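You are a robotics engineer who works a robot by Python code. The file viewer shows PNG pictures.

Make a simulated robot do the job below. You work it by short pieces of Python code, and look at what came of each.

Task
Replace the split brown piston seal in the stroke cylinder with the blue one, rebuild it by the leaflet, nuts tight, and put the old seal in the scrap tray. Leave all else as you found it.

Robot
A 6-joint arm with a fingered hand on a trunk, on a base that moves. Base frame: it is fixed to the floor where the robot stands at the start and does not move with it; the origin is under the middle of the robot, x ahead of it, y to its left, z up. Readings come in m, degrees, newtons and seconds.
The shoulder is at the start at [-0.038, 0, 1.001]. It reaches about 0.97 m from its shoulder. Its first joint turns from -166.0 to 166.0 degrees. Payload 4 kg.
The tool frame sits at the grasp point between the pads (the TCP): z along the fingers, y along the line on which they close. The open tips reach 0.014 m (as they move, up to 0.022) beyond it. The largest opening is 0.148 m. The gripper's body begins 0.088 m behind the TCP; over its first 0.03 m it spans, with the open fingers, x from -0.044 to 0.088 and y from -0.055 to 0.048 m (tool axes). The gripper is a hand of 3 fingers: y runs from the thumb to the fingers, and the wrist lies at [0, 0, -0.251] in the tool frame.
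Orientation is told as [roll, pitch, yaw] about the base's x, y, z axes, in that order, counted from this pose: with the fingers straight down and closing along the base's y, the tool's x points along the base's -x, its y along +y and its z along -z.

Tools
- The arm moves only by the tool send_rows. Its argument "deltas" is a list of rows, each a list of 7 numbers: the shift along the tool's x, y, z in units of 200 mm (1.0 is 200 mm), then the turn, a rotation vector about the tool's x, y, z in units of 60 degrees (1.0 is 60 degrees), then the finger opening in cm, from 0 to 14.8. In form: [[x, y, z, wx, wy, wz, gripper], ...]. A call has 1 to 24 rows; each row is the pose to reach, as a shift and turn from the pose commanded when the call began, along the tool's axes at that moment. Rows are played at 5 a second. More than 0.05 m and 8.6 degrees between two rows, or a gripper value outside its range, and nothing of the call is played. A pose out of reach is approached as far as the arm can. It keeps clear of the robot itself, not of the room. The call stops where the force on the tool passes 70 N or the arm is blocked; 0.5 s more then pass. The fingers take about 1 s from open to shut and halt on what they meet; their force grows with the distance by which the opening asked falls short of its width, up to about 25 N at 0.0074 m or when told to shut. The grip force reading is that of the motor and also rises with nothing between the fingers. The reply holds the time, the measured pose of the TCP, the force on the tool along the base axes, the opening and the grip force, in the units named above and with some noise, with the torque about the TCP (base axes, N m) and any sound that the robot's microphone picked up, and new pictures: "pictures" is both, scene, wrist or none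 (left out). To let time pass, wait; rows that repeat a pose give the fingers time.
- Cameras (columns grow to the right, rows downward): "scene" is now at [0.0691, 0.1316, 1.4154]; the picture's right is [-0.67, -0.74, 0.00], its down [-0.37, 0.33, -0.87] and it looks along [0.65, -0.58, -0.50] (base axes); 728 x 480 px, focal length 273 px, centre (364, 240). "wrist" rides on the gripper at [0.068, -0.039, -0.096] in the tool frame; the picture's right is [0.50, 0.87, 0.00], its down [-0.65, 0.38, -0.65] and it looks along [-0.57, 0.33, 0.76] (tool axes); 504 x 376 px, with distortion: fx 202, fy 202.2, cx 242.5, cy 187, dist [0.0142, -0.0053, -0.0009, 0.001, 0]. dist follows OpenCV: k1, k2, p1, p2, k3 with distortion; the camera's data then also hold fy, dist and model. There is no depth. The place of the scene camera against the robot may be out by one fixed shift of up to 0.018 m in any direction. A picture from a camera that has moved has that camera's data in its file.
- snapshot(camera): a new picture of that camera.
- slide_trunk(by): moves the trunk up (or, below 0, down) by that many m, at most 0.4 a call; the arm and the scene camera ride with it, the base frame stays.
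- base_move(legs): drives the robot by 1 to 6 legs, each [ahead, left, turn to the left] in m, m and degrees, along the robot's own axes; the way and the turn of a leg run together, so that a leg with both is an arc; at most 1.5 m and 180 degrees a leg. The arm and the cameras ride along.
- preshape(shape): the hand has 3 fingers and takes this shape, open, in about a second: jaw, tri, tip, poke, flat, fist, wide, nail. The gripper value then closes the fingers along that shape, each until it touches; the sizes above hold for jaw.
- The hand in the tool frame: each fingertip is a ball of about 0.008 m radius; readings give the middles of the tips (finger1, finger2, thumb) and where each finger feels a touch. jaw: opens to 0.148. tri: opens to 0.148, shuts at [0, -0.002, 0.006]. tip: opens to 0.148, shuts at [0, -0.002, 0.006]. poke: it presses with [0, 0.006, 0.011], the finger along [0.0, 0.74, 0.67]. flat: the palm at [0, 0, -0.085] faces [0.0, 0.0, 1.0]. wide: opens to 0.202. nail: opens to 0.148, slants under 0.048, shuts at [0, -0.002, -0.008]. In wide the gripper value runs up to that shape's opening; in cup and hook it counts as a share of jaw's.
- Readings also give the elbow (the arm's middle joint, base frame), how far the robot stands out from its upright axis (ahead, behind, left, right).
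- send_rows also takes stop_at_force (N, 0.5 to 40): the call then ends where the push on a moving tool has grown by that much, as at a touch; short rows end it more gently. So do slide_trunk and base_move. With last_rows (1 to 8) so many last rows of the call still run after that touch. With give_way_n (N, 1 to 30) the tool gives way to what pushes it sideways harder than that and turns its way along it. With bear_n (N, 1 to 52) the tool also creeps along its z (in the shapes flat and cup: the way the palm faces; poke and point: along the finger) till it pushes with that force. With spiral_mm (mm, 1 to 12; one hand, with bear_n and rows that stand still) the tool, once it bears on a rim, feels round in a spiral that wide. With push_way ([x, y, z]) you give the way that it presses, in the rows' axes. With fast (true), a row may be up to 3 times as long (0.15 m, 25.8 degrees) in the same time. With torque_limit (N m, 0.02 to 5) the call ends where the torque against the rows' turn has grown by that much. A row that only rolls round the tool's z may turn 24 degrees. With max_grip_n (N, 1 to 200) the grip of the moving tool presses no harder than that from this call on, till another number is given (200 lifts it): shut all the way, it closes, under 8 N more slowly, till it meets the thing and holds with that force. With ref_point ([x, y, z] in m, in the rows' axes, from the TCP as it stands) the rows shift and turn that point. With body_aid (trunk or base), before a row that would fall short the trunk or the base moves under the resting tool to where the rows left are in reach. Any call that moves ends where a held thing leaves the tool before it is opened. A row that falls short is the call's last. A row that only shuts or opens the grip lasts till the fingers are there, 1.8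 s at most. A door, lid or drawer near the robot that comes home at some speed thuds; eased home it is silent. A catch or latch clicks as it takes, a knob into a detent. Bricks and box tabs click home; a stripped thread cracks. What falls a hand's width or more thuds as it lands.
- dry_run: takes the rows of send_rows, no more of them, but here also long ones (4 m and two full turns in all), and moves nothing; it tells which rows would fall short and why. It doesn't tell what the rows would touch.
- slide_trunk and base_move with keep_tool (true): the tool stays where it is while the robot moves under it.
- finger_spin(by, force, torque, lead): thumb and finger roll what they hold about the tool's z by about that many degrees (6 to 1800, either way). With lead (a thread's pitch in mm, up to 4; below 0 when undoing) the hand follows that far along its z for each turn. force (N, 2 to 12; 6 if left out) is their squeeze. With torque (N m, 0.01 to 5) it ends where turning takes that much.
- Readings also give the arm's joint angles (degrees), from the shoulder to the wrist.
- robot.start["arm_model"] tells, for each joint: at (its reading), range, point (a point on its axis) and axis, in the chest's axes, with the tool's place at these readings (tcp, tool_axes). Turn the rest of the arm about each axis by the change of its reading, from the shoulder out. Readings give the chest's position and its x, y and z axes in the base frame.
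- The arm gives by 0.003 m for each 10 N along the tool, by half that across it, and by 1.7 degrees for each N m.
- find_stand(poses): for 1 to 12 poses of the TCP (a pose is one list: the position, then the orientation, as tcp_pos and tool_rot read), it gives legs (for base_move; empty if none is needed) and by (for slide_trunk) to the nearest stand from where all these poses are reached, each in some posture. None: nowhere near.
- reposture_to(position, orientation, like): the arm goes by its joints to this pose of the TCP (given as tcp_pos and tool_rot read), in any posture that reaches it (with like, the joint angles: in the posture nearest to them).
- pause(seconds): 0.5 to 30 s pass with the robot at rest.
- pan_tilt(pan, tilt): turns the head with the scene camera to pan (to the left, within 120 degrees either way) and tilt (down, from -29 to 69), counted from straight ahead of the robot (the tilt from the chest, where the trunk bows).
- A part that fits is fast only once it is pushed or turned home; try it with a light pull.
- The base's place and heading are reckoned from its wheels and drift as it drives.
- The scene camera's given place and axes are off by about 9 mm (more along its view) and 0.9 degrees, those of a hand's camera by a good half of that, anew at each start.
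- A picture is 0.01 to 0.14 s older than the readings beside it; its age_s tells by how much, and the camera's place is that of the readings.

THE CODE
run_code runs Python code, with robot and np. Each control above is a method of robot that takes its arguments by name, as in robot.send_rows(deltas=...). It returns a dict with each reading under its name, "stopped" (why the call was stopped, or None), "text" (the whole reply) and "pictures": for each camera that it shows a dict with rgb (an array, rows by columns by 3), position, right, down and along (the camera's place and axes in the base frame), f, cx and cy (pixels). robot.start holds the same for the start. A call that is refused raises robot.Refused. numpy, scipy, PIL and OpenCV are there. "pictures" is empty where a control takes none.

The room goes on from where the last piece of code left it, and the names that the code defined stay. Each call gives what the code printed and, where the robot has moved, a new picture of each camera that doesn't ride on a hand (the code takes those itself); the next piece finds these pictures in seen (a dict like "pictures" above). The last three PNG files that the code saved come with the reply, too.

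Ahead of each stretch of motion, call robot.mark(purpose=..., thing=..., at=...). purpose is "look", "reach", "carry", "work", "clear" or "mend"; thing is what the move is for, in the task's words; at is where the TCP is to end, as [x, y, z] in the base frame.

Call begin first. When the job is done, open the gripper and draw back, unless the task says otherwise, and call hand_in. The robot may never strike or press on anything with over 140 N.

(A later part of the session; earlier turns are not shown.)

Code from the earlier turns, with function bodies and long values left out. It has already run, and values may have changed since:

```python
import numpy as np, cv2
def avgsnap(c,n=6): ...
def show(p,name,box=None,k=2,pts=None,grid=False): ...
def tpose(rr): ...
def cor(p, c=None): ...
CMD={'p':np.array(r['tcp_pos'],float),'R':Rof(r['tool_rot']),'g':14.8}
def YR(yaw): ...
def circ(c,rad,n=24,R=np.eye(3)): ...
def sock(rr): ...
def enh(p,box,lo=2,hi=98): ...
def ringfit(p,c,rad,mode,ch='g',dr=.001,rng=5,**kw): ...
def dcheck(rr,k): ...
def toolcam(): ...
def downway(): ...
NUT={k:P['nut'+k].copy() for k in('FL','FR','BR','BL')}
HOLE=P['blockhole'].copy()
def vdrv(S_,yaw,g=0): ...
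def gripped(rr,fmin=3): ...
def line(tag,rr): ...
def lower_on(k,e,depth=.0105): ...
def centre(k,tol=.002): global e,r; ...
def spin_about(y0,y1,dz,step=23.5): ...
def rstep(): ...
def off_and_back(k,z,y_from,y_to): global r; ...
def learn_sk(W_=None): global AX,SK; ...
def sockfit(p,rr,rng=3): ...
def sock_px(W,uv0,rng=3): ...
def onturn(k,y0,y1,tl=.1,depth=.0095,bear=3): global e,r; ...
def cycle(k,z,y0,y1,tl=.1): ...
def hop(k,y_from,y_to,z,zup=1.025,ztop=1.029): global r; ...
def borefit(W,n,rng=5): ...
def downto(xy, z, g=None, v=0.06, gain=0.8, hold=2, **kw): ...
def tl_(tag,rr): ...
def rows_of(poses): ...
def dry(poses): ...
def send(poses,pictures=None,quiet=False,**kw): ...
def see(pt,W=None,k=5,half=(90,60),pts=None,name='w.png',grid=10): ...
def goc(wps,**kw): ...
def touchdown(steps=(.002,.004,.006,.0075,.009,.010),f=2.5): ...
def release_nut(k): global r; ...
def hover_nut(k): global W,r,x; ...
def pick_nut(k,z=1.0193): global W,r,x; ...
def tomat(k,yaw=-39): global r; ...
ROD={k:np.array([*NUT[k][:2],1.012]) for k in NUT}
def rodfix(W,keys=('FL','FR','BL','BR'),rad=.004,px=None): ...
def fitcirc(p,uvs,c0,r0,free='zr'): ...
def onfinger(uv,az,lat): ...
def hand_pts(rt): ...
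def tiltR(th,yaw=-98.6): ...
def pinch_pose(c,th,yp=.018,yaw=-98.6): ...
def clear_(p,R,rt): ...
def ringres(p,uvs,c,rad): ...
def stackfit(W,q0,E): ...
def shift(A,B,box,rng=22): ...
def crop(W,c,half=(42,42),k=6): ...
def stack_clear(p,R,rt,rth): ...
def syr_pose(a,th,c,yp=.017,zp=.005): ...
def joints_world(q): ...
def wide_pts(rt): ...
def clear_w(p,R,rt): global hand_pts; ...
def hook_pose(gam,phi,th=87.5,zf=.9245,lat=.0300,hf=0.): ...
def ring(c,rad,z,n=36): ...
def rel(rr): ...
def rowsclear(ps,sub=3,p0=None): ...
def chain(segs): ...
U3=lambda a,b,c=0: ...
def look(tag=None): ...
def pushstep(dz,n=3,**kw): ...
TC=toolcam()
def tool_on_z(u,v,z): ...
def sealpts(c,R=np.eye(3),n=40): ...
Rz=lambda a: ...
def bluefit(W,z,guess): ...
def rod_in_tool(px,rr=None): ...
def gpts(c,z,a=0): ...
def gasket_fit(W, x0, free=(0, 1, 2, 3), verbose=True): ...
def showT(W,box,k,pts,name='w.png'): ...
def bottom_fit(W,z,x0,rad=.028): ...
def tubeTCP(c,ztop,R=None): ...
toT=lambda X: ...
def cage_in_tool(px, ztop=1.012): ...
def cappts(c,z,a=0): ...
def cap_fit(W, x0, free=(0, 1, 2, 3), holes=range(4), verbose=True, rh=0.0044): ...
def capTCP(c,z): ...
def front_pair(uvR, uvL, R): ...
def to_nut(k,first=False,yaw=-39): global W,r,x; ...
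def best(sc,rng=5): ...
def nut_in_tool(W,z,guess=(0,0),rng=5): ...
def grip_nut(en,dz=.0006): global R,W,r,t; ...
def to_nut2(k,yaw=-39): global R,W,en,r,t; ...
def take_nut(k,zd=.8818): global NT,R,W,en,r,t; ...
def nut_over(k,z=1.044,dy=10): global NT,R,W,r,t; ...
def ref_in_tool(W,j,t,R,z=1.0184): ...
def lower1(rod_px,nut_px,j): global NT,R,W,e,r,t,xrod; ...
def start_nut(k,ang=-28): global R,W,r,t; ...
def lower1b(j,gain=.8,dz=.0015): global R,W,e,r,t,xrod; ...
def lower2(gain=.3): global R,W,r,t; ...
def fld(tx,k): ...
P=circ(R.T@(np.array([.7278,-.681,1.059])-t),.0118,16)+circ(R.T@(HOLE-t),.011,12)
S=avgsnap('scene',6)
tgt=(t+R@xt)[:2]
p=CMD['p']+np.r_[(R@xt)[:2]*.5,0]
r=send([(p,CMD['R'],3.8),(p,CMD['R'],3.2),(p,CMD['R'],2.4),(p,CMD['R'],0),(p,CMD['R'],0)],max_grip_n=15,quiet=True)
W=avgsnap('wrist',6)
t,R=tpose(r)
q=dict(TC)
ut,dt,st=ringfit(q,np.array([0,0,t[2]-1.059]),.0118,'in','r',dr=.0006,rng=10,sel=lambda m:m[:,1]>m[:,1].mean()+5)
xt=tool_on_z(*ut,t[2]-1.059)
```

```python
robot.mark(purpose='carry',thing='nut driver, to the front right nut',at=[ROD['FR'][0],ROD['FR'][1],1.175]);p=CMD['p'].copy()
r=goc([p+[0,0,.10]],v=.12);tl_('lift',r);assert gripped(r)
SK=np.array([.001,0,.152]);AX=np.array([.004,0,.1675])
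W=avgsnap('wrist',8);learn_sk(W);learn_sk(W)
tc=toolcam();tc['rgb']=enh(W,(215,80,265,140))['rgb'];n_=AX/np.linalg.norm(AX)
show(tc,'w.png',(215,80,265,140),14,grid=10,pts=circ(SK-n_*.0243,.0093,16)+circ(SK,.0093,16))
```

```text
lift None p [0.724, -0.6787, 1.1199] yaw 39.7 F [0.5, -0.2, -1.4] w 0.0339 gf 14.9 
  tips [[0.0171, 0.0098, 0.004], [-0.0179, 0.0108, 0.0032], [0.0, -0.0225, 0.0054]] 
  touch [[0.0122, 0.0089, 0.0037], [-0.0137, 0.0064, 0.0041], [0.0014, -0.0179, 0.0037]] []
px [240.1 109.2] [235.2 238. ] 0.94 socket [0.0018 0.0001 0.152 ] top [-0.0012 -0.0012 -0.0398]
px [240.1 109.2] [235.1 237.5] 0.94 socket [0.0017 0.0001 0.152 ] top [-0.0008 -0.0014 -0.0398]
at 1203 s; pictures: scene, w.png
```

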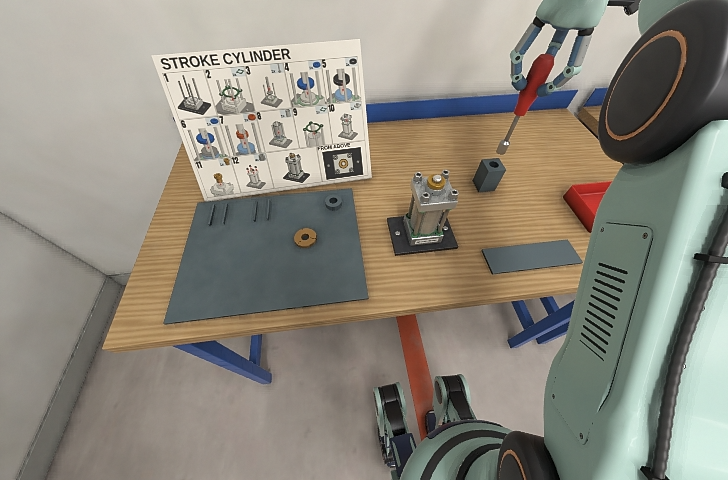

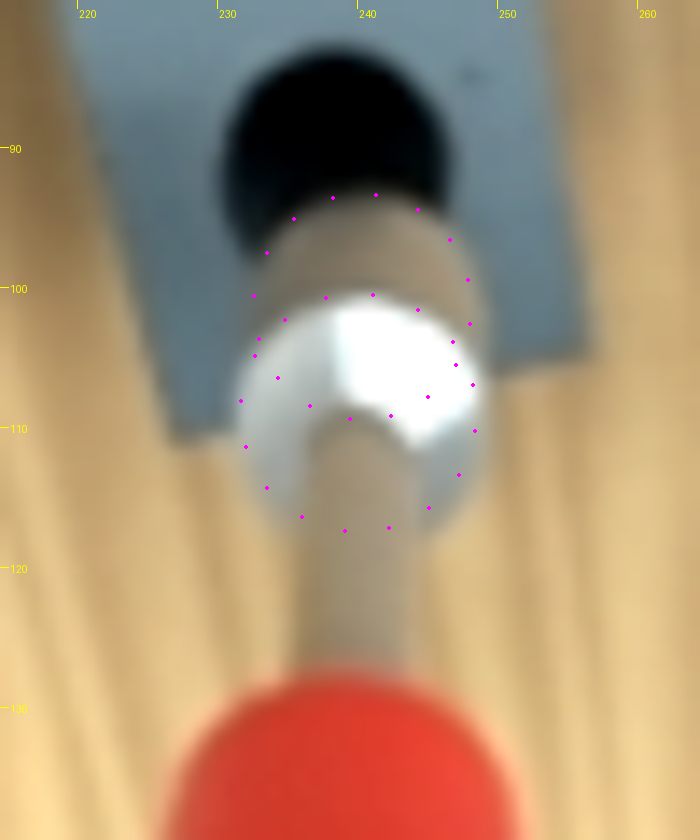

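```python
for k_ in NUT: NUT[k_][2]=1.0183
pe,Re,_=vdrv(NUT['FR']+[0,0,.004],64);p=CMD['p'].copy()
r=goc([[p[0],p[1],1.20],[pe[0],pe[1],1.20],pe],R=64,v=.18,blend=[.05,.018],rspan=(.25,.9),hold=2);line('over',r);assert gripped(r)
learn_sk();e=dcheck(r,'FR')
```

```text
Traceback (most recent call last):
  File "code328", line 3, in <module>
    r=goc([[p[0],p[1],1.20],[pe[0],pe[1],1.20],pe],R=64,v=.18,blend=[.05,.018],rspan=(.25,.9),hold=2);line('over',r);assert gripped(r)
  File "code140", line 3, in goc
    assert t.startswith('every row is in reach'),t
           ~~~~~~~~~~~~^^^^^^^^^^^^^^^^^^^^^^^^^
AssertionError: would fall short: row 3, 4 (row 3: joint 5 at its end (1 is at the shoulder); short by 0.009 m and 0.0 degrees; another posture of the arm reaches the last pose; with body_aid the robot looks for a place from which the rows are in reach)
fingertips at the last pose, as now bent (base frame): [[0.583, -0.495, 1.171], [0.599, -0.463, 1.171], [0.619, -0.494, 1.17]]
at 1203 s; pictures: scene
```

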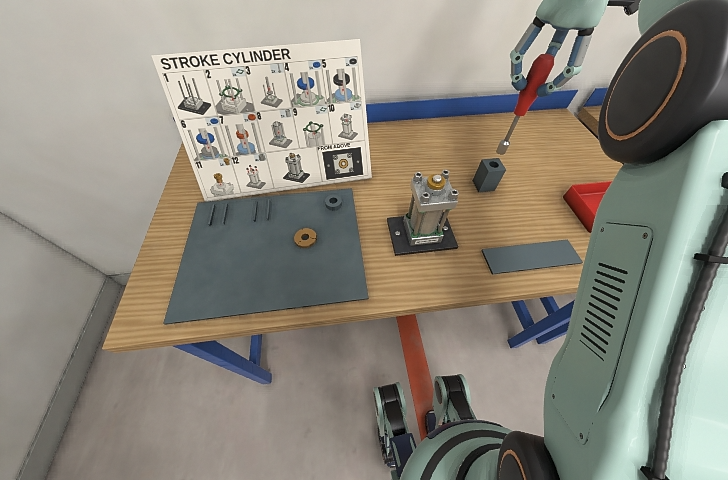

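```python
r=goc([[.64,-.555,1.19],[pe[0],pe[1],1.19],pe],R=64,v=.18,blend=[.05,.012],rspan=(.25,.9),hold=2);line('over',r);assert gripped(r)
learn_sk();e=dcheck(r,'FR')
```

```text
over None yaw 63.8 p [0.5989, -0.485, 1.1735] F [0.3, -0.2, -1.3] Tz -0.02 w 0.0337 14.9 []
px [240.1 109.8] [235.1 236.6] 0.95 socket [0.001  0.0006 0.152 ] top [-0.0002 -0.0018 -0.0398]
cam shift ['BR', 'BL'] [[0.9, 1.0], [0.9, 0.7]]
socket bottom - nut [0.0022 0.0006 0.0032]
at 1206 s; pictures: scene, w.png, a.png
```

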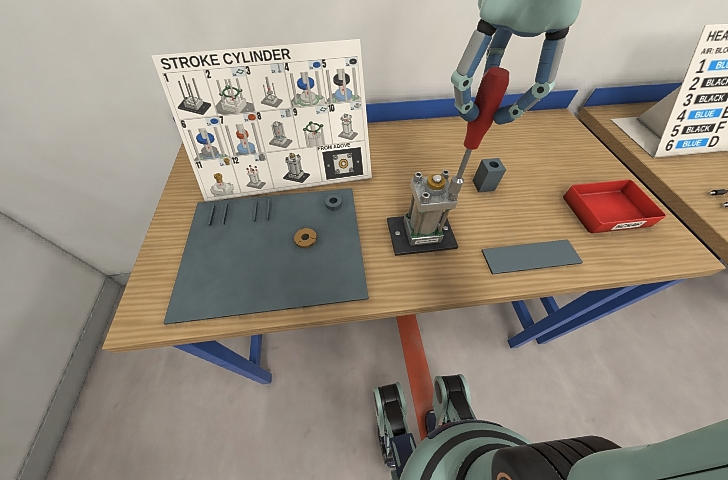

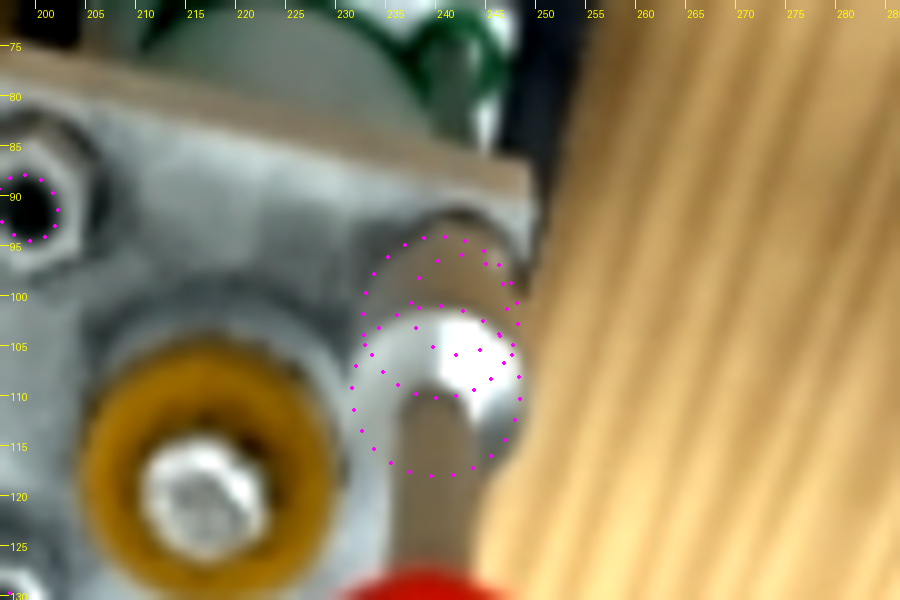

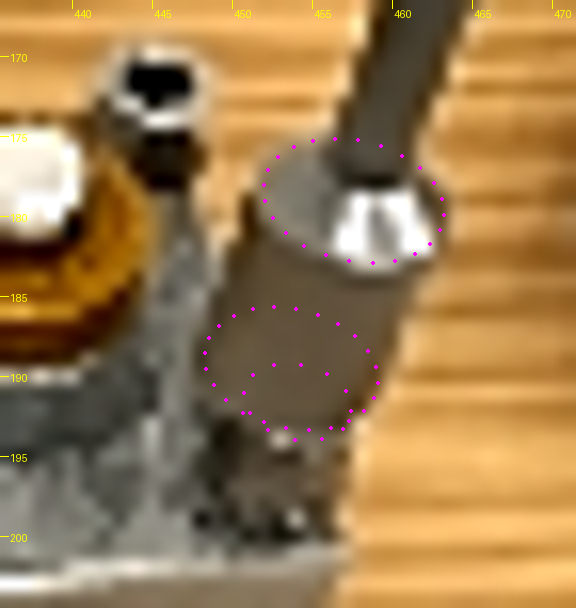

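```python
robot.mark(purpose='work',thing='front right nut: run it down with the driver',at=[ROD['FR'][0],ROD['FR'][1],1.157])
r,d=lower_on('FR',e,depth=.0095);learn_sk();e=dcheck(r,'FR')
```

```text
lower None yaw 63.8 p [0.5987, -0.4846, 1.1617] F [0.7, -1.3, -1.9] Tz 0.02 w 0.0337 15.0 []
[-0.0007  0.0007 -0.0086]
px [240.1 108.4] [234.6 237. ] 0.98 socket [ 0.0026 -0.0003  0.152 ] top [-0.0006 -0.0018 -0.0398]
cam shift ['BR', 'BL'] [[1.0, 1.1], [1.1, 0.7]]
socket bottom - nut [ 0.0002 -0.0008 -0.0086]
at 1207 s; pictures: scene, w.png, a.png
```

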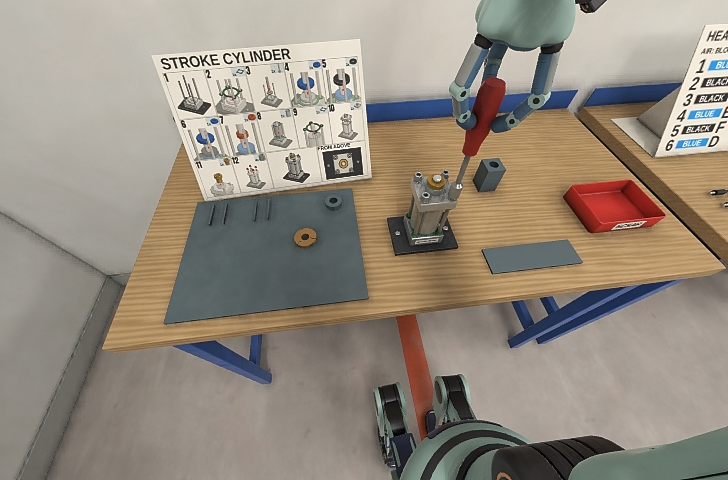

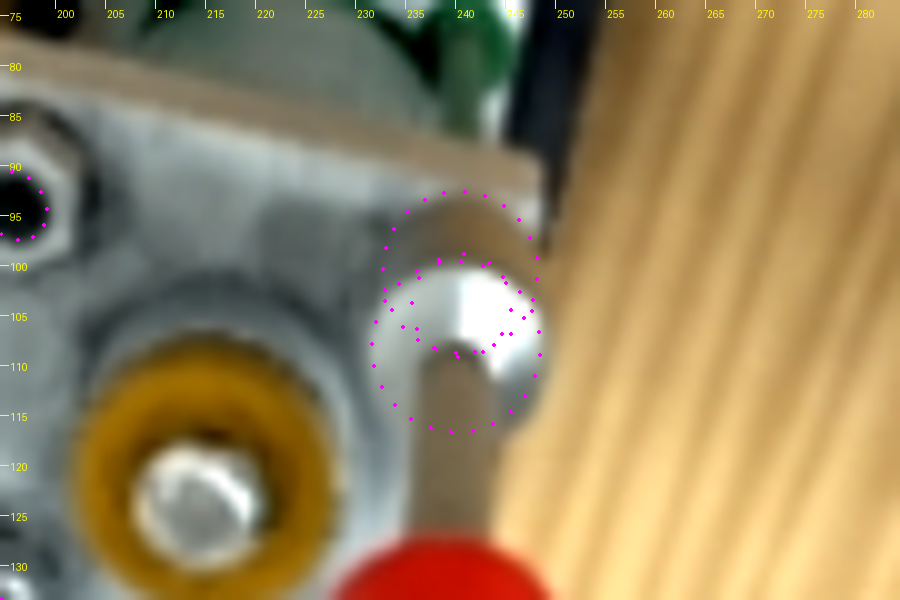

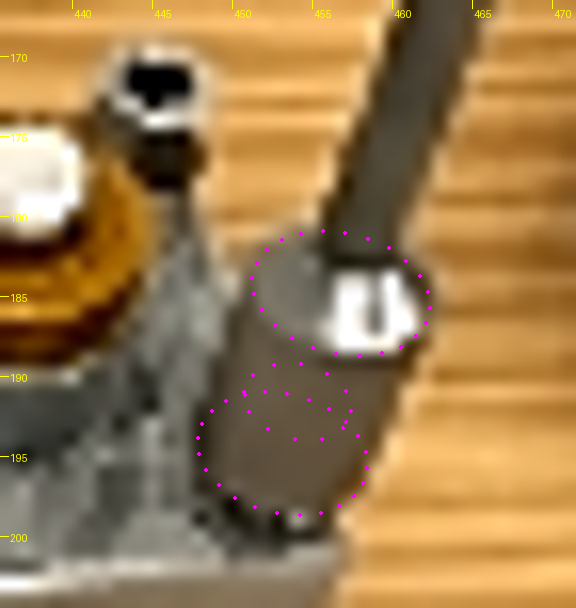

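```python
r=send(spin_about(64,-238,0,step=18),quiet=True,bear_n=3,push_way=downway(),torque_limit=.09);line('turn',r);print('SOCKET z',sock(r)[2].round(4))
learn_sk();e=dcheck(r,'FR')
```

```text
turn None yaw 121.7 p [0.5955, -0.4848, 1.1573] F [0.5, 0.3, 0.7] Tz -0.01 w 0.0339 15.6 []
SOCKET z 1.0053
px [239.9 107.4] [235.4 238.3] 0.92 socket [ 0.0036 -0.0012  0.152 ] top [-0.0013 -0.001  -0.0398]
cam shift ['FL', 'BR', 'BL'] [[-0.4, 0.3], [-0.3, 0.3], [-0.2, 0.3]]
socket bottom - nut [ 0.0009 -0.0008 -0.013 ]
at 1211 s; pictures: scene, w.png, a.png
```

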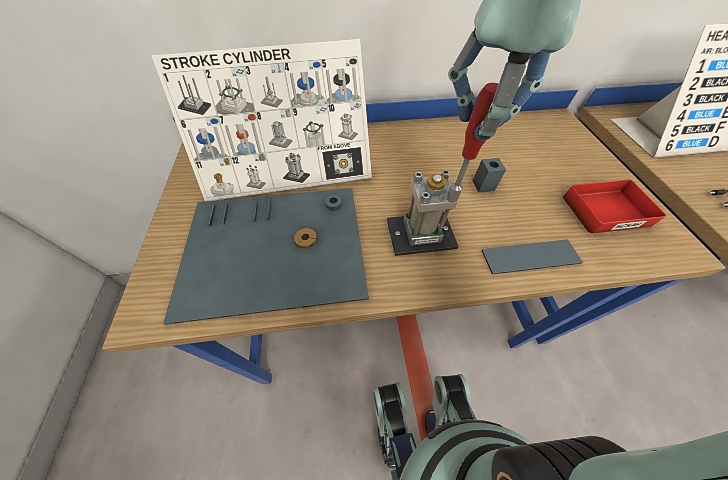

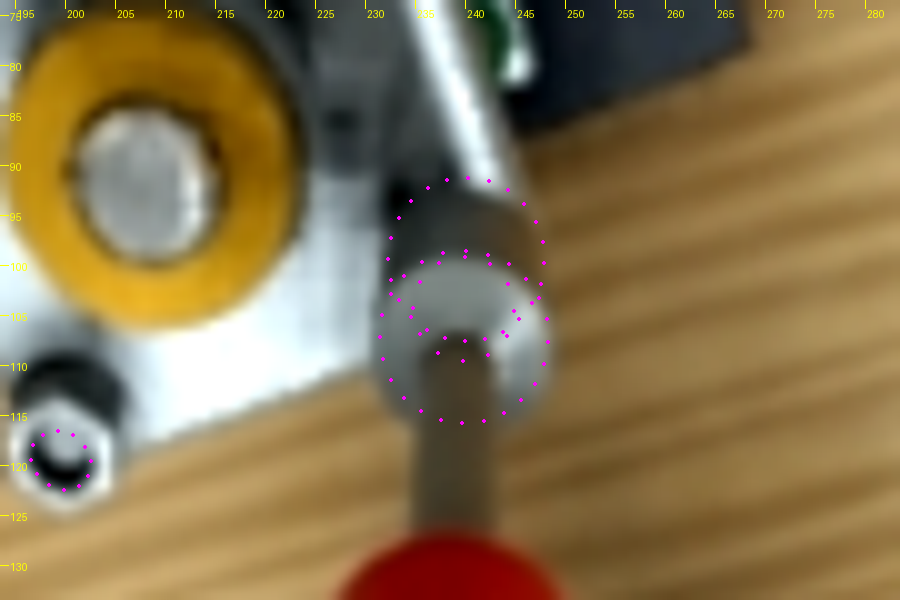

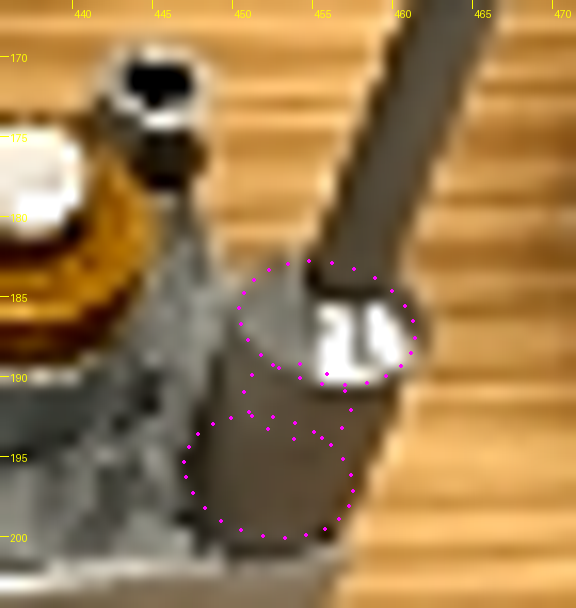

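```python
def onturn(k,y0,y1,tl=.1,depth=.0095,bear=3,step=23.5):
    global r,e
    learn_sk();centre(k)
    r,d=lower_on(k,e,depth=depth)
    r=send(spin_about(y0,y1,0,step=min(rstep(),step if d<-.005 else 16)),quiet=True,bear_n=bear,push_way=downway(),torque_limit=tl);line('turn',r);print('SOCKET z',sock(r)[2].round(4),'tips',[round(float(np.hypot(*x[:2]))*1e3,1) for x in r['fingertips']])
    assert r['finger_force']>3
def cycle(k,z,y0,y1,tl=.1,**kw):
    learn_sk();off_and_back(k,z,y1,y0);NUT[k][2]=z;onturn(k,y0,y1,tl,**kw)
cycle('FR',1.0172,64,-238,tl=.09)
```

```text
px [239.9 107.4] [235.4 238.5] 0.91 socket [ 0.0037 -0.0013  0.152 ] top [-0.0015 -0.0009 -0.0398]
back None yaw 63.8 p [0.5991, -0.4838, 1.1721] F [0.5, 0.6, -1.4] Tz 0.02 w 0.0333 15.1 []
px [239.1 109.2] [236.  237.4] 0.9 socket [ 0.0011 -0.001   0.152 ] top [-0.0005 -0.0011 -0.0398]
cam shift ['BR', 'BL'] [[1.0, 1.6], [1.0, 1.2]]
socket bottom - nut [0.0018 0.0021 0.0029]
cam shift ['BR', 'BL'] [[0.0, 0.4], [0.2, 0.3]]
socket bottom - nut [ 0.0002 -0.0009  0.0022]
lower None yaw 64.1 p [0.5975, -0.4853, 1.1624] F [0.9, 0.0, -1.6] Tz -0.03 w 0.0333 14.7 []
[-0.0015 -0.0003 -0.0068]
turn None yaw 121.6 p [0.5964, -0.4868, 1.1576] F [-0.8, -0.4, 1.3] Tz 0.06 w 0.0336 15.0 []
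SOCKET z 1.0056 tips [19.4, 20.9, 21.7]
at 1221 s; pictures: scene, w.png, a.png
```

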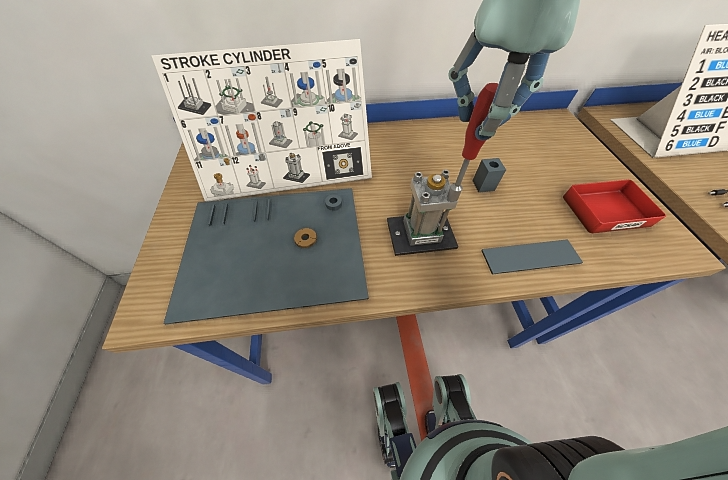

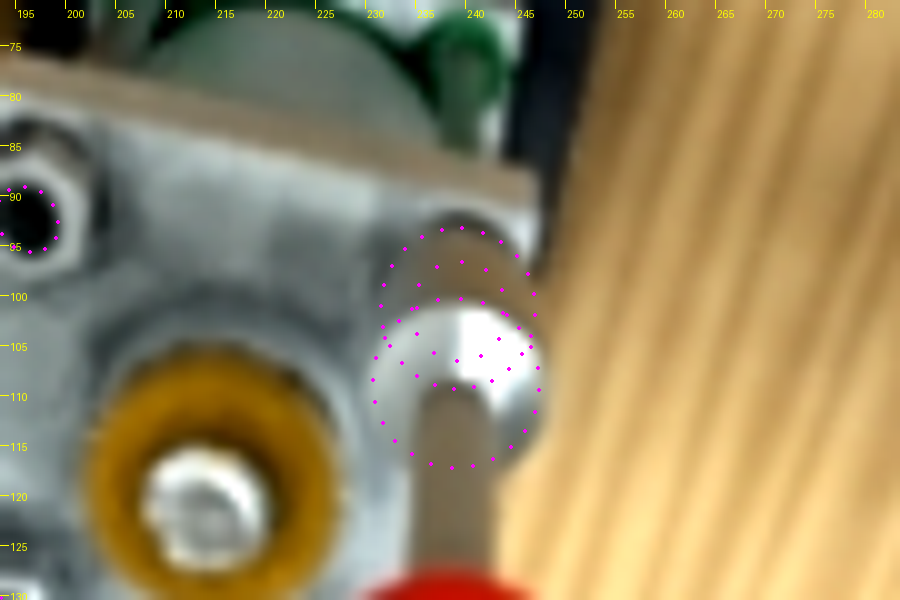

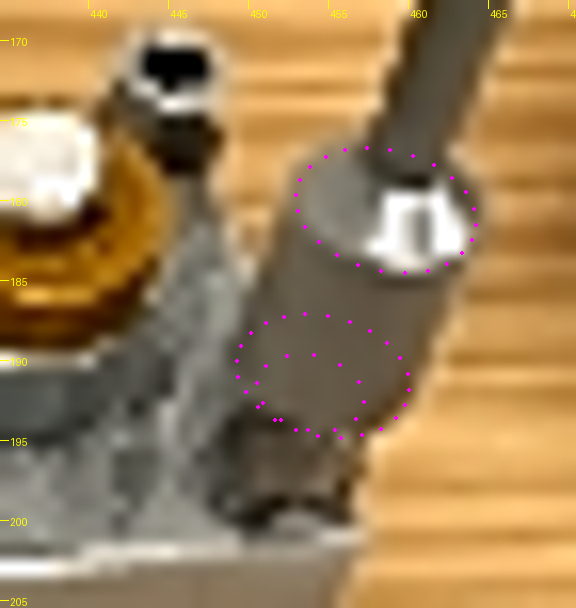

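```python
def still(n=8):
    rs=[robot.snapshot(camera='wrist') for i in range(n)]
    if 'wrist_torque' not in rs[0]: print(rs[0].keys());return
    T=np.array([x['wrist_torque'] for x in rs]);F=np.array([x['wrist_force'] for x in rs]);P=np.array([x['tcp_pos'] for x in rs])
    print('T',T.mean(0).round(3),'+-',T.std(0).round(3),'F',F.mean(0).round(2),'P',P.mean(0).round(4),P.std(0).round(4));return T.mean(0),F.mean(0),P.mean(0)
still()
print(robot.snapshot(camera='wrist')['text'])
```

```text
dict_keys(['stopped', 'text', 'taken', 'pictures'])
taken
at 1221 s; pictures: none, as the robot has not moved
```

```python
HOV={}
def back_to(k,z,y_from,y_to,xy=None):
    global r
    p=CMD['p'].copy();zt=z+.0045+SK[2];sg=np.sign(y_to-y_from);c=CMD['p']+CMD['R']@SK;c[2]=z+.0045
    ps=[(p+[0,0,(zt-p[2])*s],YR(y_from+sg*d),0) for s,d in((.25,1),(.7,2),(1,2))]
    N=max(3,min(19,int(np.ceil(abs(y_to-y_from)/rstep()))+1));w=np.ones(N);w[0]=w[-1]=.5;c1=np.r_[c[:2] if xy is None else xy,z+.0042]
    ps+=[vdrv(c+(c1-c)*s,y_from+sg*2+(y_to-y_from-sg*2)*s) for s in np.cumsum(w)/w.sum()];ps+=[ps[-1]]*2
    r=send(ps,quiet=True);line('back',r);assert gripped(r)
def onturn(k,y0,y1,tl=.1,depth=.0095,bear=3,step=23.5,tol=.0024):
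    global r,e
    learn_sk();centre(k,tol)
    HOV[k]=(CMD['p']+CMD['R']@SK)[:2]-e[:2]*.7
    r,d=lower_on(k,e,depth=depth)
    r=send(spin_about(y0,y1,0,step=min(rstep(),step if d<-.005 else 16)),quiet=True,bear_n=bear,push_way=downway(),torque_limit=tl);line('turn',r);print('SOCKET z',sock(r)[2].round(4),'tips',[round(float(np.hypot(*x[:2]))*1e3,1) for x in r['fingertips']])
    assert r['finger_force']>3
def cycle(k,z,y0,y1,tl=.1,yfrom=None,**kw):
    back_to(k,z,y1 if yfrom is None else yfrom,y0,HOV.get(k));NUT[k][2]=z;onturn(k,y0,y1,tl,**kw)
cycle('FR',1.0162,64,-238,tl=.09)
```

```text
back None yaw 64.0 p [0.5975, -0.4862, 1.1708] F [-0.6, 0.2, -1.3] Tz -0.03 w 0.0334 15.1 []
px [239.9 108.6] [235.4 237.9] 1.03 socket [ 0.0023 -0.0005  0.152 ] top [-0.001  -0.0012 -0.0398]
cam shift ['BR', 'BL'] [[0.4, 0.4], [0.4, 0.2]]
socket bottom - nut [ 0.0003 -0.0024  0.0026]
cam shift ['BR', 'BL'] [[0.3, 1.5], [0.3, 1.2]]
socket bottom - nut [-0.0002  0.0006  0.0023]
lower None yaw 63.8 p [0.5972, -0.4837, 1.1596] F [-0.4, -0.5, -1.2] Tz 0.03 w 0.0334 14.9 []
[-0.0018 -0.0006 -0.0086]
turn None yaw 121.9 p [0.5951, -0.484, 1.1552] F [0.5, -0.4, 3.1] Tz 0.02 w 0.0328 15.0 []
SOCKET z 1.0033 tips [20.1, 20.1, 20.5]
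at 1230 s; pictures: scene, w.png, a.png
```

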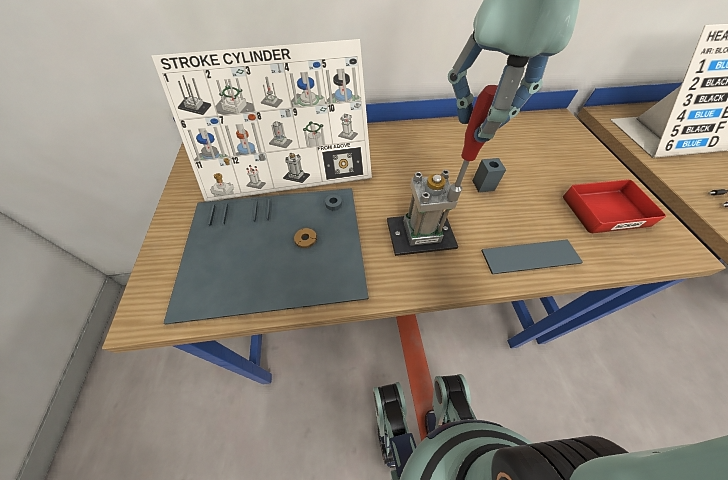

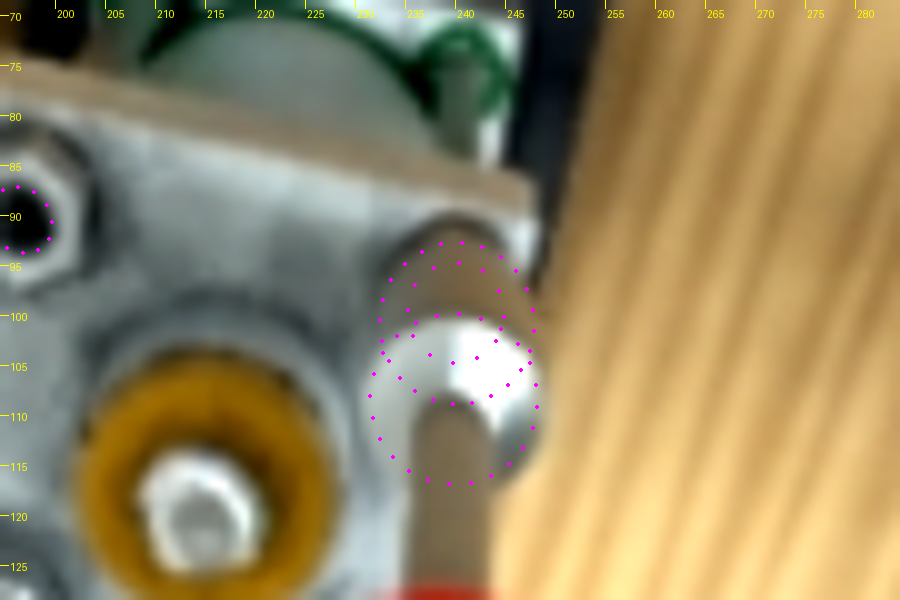

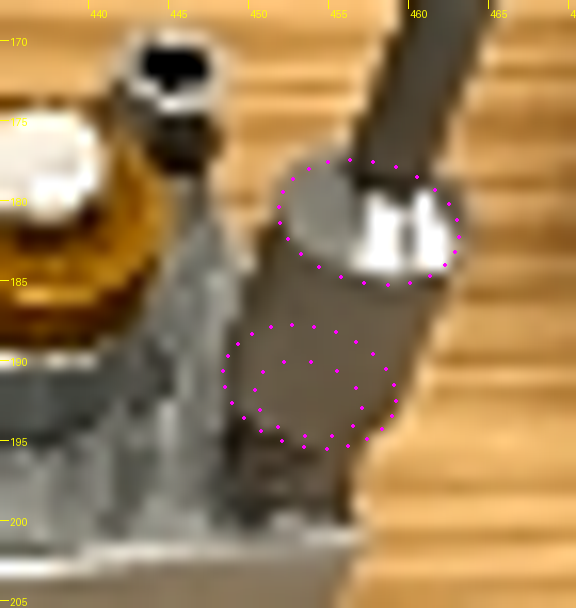

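```python
cycle('FR',1.0151,64,-238,tl=.09,tol=.0028)
```

```text
back None yaw 63.9 p [0.596, -0.4824, 1.1713] F [-0.3, 0.0, -1.1] Tz -0.01 w 0.0328 15.4 []
px [240.1 110.6] [236.1 237.7] 0.94 socket [0.0002 0.0009 0.152 ] top [-0.0007 -0.0009 -0.0398]
cam shift ['BR', 'BL'] [[0.2, 1.5], [0.3, 1.2]]
socket bottom - nut [-0.0006  0.0027  0.0042]
lower None yaw 63.7 p [0.599, -0.485, 1.1592] F [-0.5, 0.0, -1.2] Tz 0.01 w 0.0329 15.8 []
[ 0.0001  0.0009 -0.0079]
turn None yaw 121.7 p [0.5971, -0.4857, 1.1545] F [0.3, -0.6, 0.5] Tz 0.03 w 0.0325 15.1 []
SOCKET z 1.0025 tips [20.1, 20.1, 20.7]
at 1239 s; pictures: scene, w.png, a.png
```

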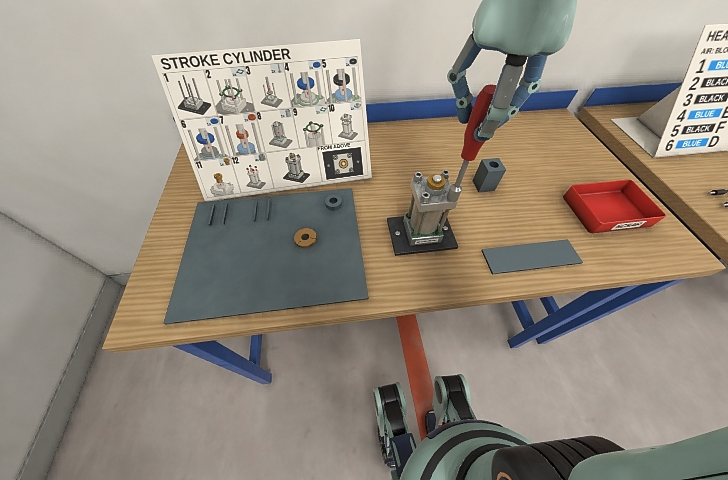

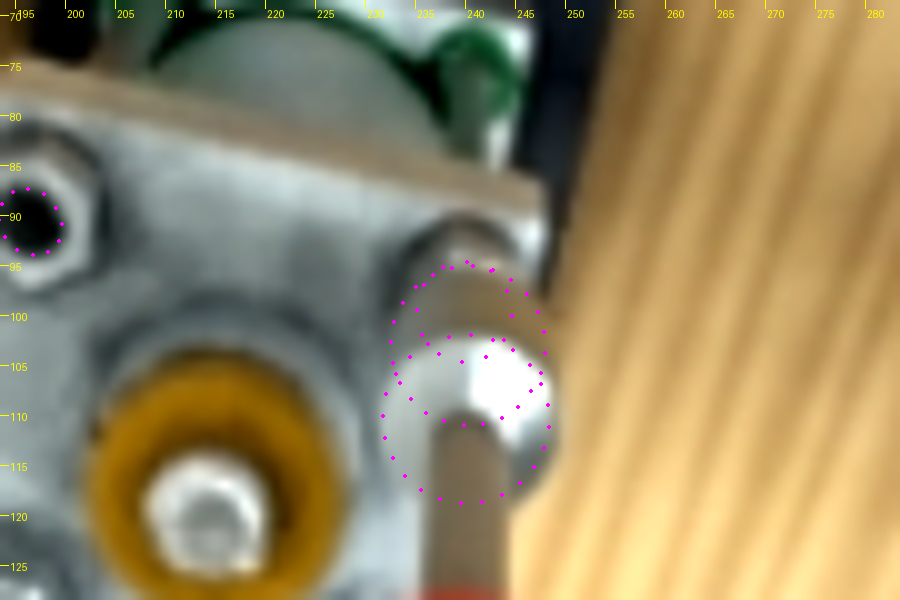

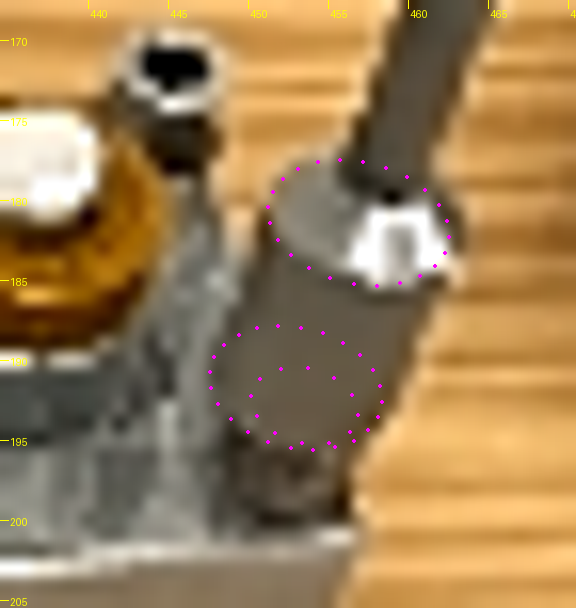

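```python
cycle('FR',1.0140,64,-238,tl=.07,tol=.0028,step=14)
```

```text
back None yaw 63.8 p [0.5961, -0.4866, 1.1698] F [1.1, 0.5, -1.1] Tz 0.0 w 0.0325 15.3 []
px [239.9 109.4] [236.2 237.9] 0.9 socket [ 0.0014 -0.      0.152 ] top [-0.0008 -0.0008 -0.0398]
cam shift ['BR', 'BL'] [[-0.4, 0.1], [-0.3, -0.1]]
socket bottom - nut [-0.0007 -0.0004  0.0038]
lower None yaw 64.2 p [0.5983, -0.4842, 1.1569] F [-0.9, 0.3, 0.1] Tz -0.03 w 0.0325 15.3 []
[-0.0015  0.0006 -0.0091]
turn stopped in row 17: the torque grew by the amount asked; the commanded pose is now the measured one yaw -150.9 p [0.5966, -0.4866, 1.1531] F [0.3, -1.3, 0.4] Tz 0.05 w 0.0335 15.0 []
SOCKET z 1.0011 tips [19.9, 19.6, 21.7]
at 1249 s; pictures: scene, w.png, a.png
```

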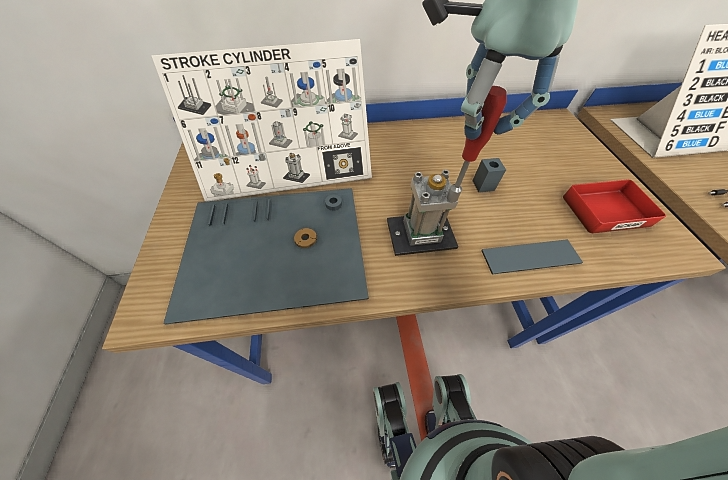

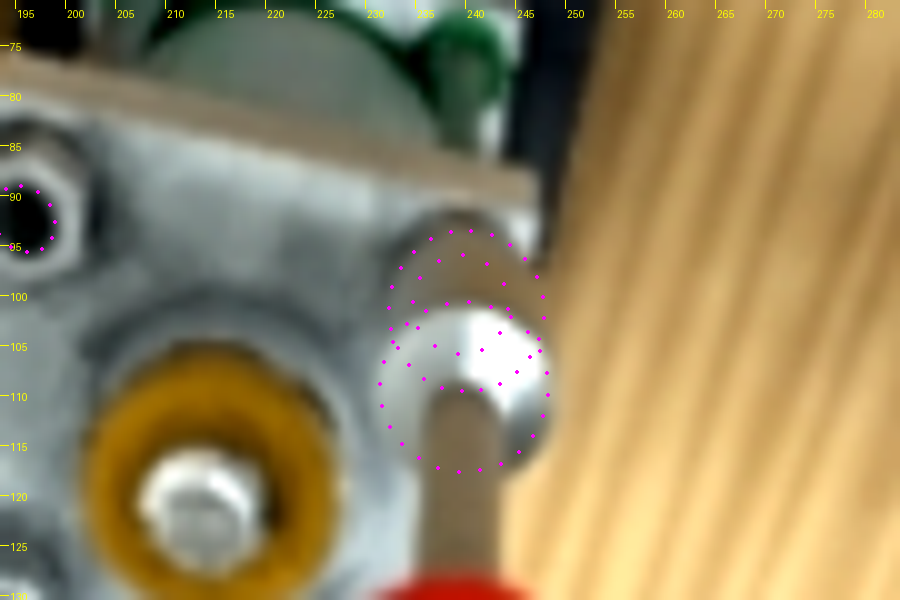

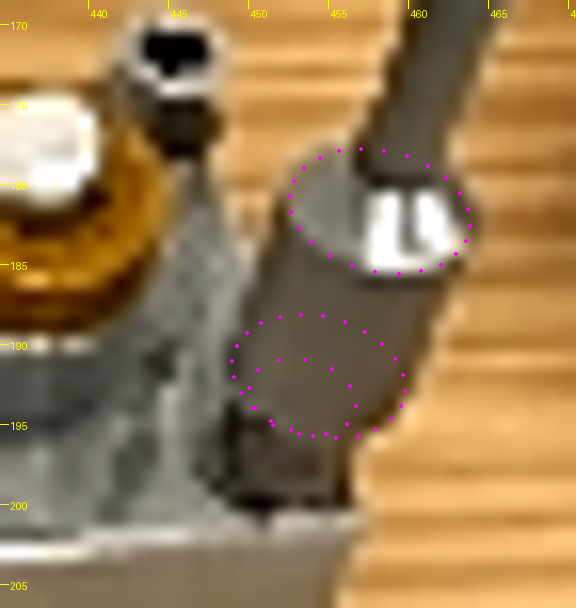

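```python
NUT['FR'][2]=1.0132
def hop(k,y_from,y_to,z,zup=1.025,ztop=1.029):
    global r
    robot.mark(purpose='carry',thing='nut driver, to the '+NAME[k]+' nut',at=[NUT[k][0],NUT[k][1],z+.152])
    p=CMD['p'].copy();zt=zup+SK[2];sg=np.sign(y_to-y_from)
    s0=CMD['p']+CMD['R']@SK;s1=np.array([*NUT[k][:2],z])
    ps=[(p+[0,0,(zt-p[2])*s],YR(y_from+sg*d),0) for s,d in((.15,1),(.5,2),(1,2))]
    N=max(8,int(np.ceil(abs(y_to-y_from)/23.5))+1);w=np.ones(N);w[0]=w[-1]=.5
    for s in np.cumsum(w)/w.sum():
        h=np.clip((s-.05)/.7,0,1);h=h*h*(3-2*h);x=s0+(s1-s0)*h;x[2]=np.interp(s,[0,.12,.7,1],[zup,ztop,ztop,s1[2]]);ps.append(vdrv(x,y_from+2*sg+(y_to-y_from-2*sg)*s))
    tx=dry(ps);assert tx.startswith('every row is in reach'),tx
    r=send(ps+[ps[-1]]*3,quiet=True,fast=True);line('hop',r);assert gripped(r)
NAME={'FL':'front left','FR':'front right','BL':'back left','BR':'back right'}
hop('BL',-150.9,71,1.0228,zup=1.03,ztop=1.041)
learn_sk();e=dcheck(r,'BL')
```

```text
hop None yaw 71.0 p [0.6572, -0.442, 1.1755] F [0.2, 0.0, -1.5] Tz 0.02 w 0.0324 14.9 []
px [242.5 108.4] [234.3 238.1] 0.93 socket [0.0042 0.0023 0.1519] top [-0.0014 -0.0015 -0.0398]
cam shift ['FL', 'FR', 'BR'] [[0.8, 1.3], [0.7, 1.4], [0.9, 1.4]]
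socket bottom - nut [-0.0023 -0.0029  0.0053]
at 1253 s; pictures: scene, w.png, a.png
```

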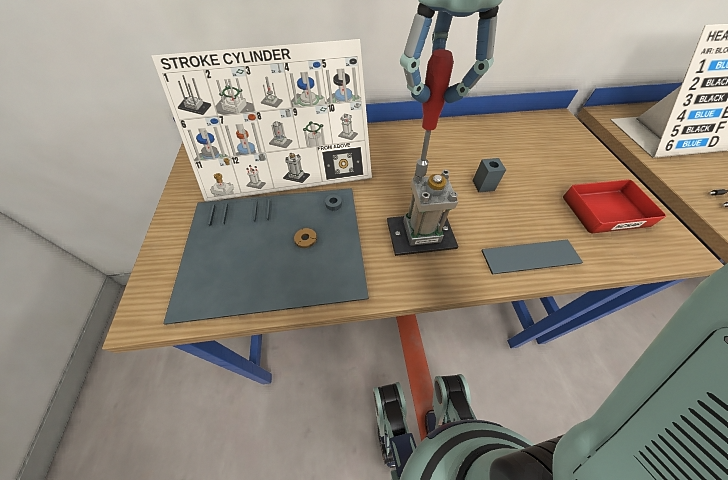

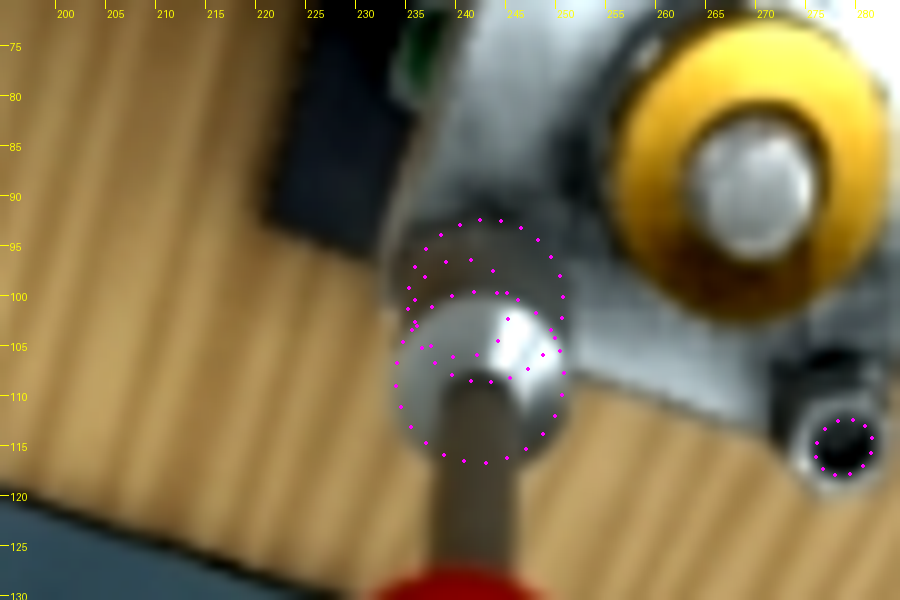

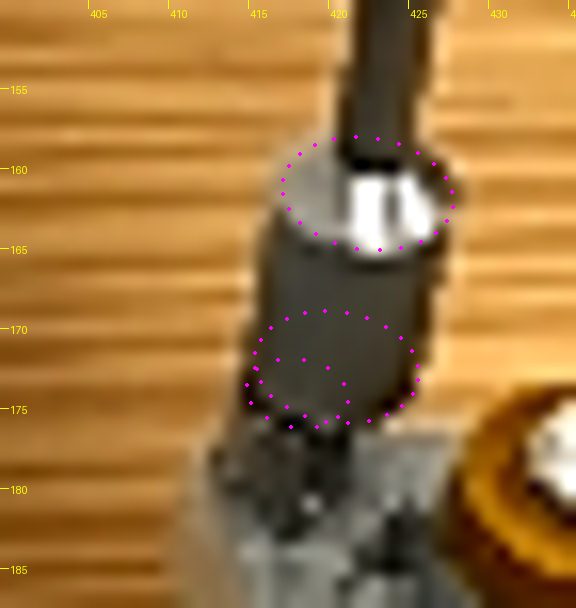

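```python
def spin_straight(y0,y1,step):
    global SK,AX
    c=CMD['p']+CMD['R']@SK;n=AX/AX[2];SKv=np.r_[(SK-n*(SK[2]-.004))[:2],SK[2]]
    off=CMD['p']-(c-CMD['R']@SKv);nb=max(2,int(np.ceil(np.linalg.norm(off)/.001)))
    step=min(step,np.degrees(.0009/max(1e-6,np.hypot(*SKv[:2])))) if np.hypot(*SKv[:2])>.0022 and False else step
    N=int(np.ceil(abs(y1-y0)/step))+1;w=np.ones(N);w[0]=w[-1]=.5;out=[]
    for i,s in enumerate(np.cumsum(w)/w.sum()):
        R_=YR(y0+(y1-y0)*s);out.append((c-R_@SKv+off*max(0,1-(i+1)/nb),R_,0))
    P=np.array([CMD['p']]+[o[0] for o in out]);mx=np.linalg.norm(np.diff(P,axis=0),axis=1).max()
    if mx>.0019 and step>8.5: return spin_straight(y0,y1,step*.9)
    SK=(SK+SKv)/2;AX=np.r_[AX[:2]/2,AX[2]];return out
def onturn(k,y0,y1,tl=.1,depth=.0095,bear=3,step=23.5,tol=.0028):
    global r,e
    robot.mark(purpose='work',thing=NAME[k]+' nut: run it down with the driver',at=[NUT[k][0],NUT[k][1],1.155])
    learn_sk();centre(k,tol)
    HOV[k]=(CMD['p']+CMD['R']@SK)[:2]-e[:2]*.7
    r,d=lower_on(k,e,depth=depth)
    r=send(spin_straight(y0,y1,step if d<-.005 else min(step,16)),quiet=True,bear_n=bear,push_way=downway(),torque_limit=tl);line('turn',r);print('SOCKET z',sock(r)[2].round(4),'tips',[round(float(np.hypot(*x[:2]))*1e3,1) for x in r['fingertips']])
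    assert r['finger_force']>3
onturn('BL',71,-231,tl=.09,step=18)
W=avgsnap('wrist',4);sk0,ax0=SK.copy(),AX.copy();learn_sk(W);SK,AX=sk0,ax0
```

```text
px [242.5 108.4] [234.2 238.1] 0.93 socket [0.0042 0.0023 0.1519] top [-0.0014 -0.0016 -0.0399]
cam shift ['FL', 'FR', 'BR'] [[0.8, 1.2], [0.7, 1.4], [0.9, 1.5]]
socket bottom - nut [-0.0023 -0.0029  0.0053]
cam shift ['FL', 'FR', 'BR'] [[-1.3, 1.5], [-1.5, 1.9], [3.1, 2.3]]
socket bottom - nut [0.0006 0.0003 0.0048]
lower stopped in row 6: the force on the tool changed by as much as was asked; the commanded pose now lies on the row's line, as far along as the tool got yaw 70.9 p [0.6599, -0.4399, 1.169] F [0.2, -0.2, -0.6] Tz -0.01 w 0.033 15.6 []
[-0.0018 -0.0008 -0.0012]
turn None yaw 128.9 p [0.6556, -0.4423, 1.1596] F [0.6, -0.5, -0.2] Tz 0.02 w 0.0334 15.1 []
SOCKET z 1.0077 tips [20.1, 19.2, 21.6]
px [239.1 108.3] [236.3 238.2] 1.01 socket [ 0.0021 -0.0016  0.1519] top [-0.001  -0.0007 -0.0399]
at 1259 s; pictures: scene, w.png, a.png
```

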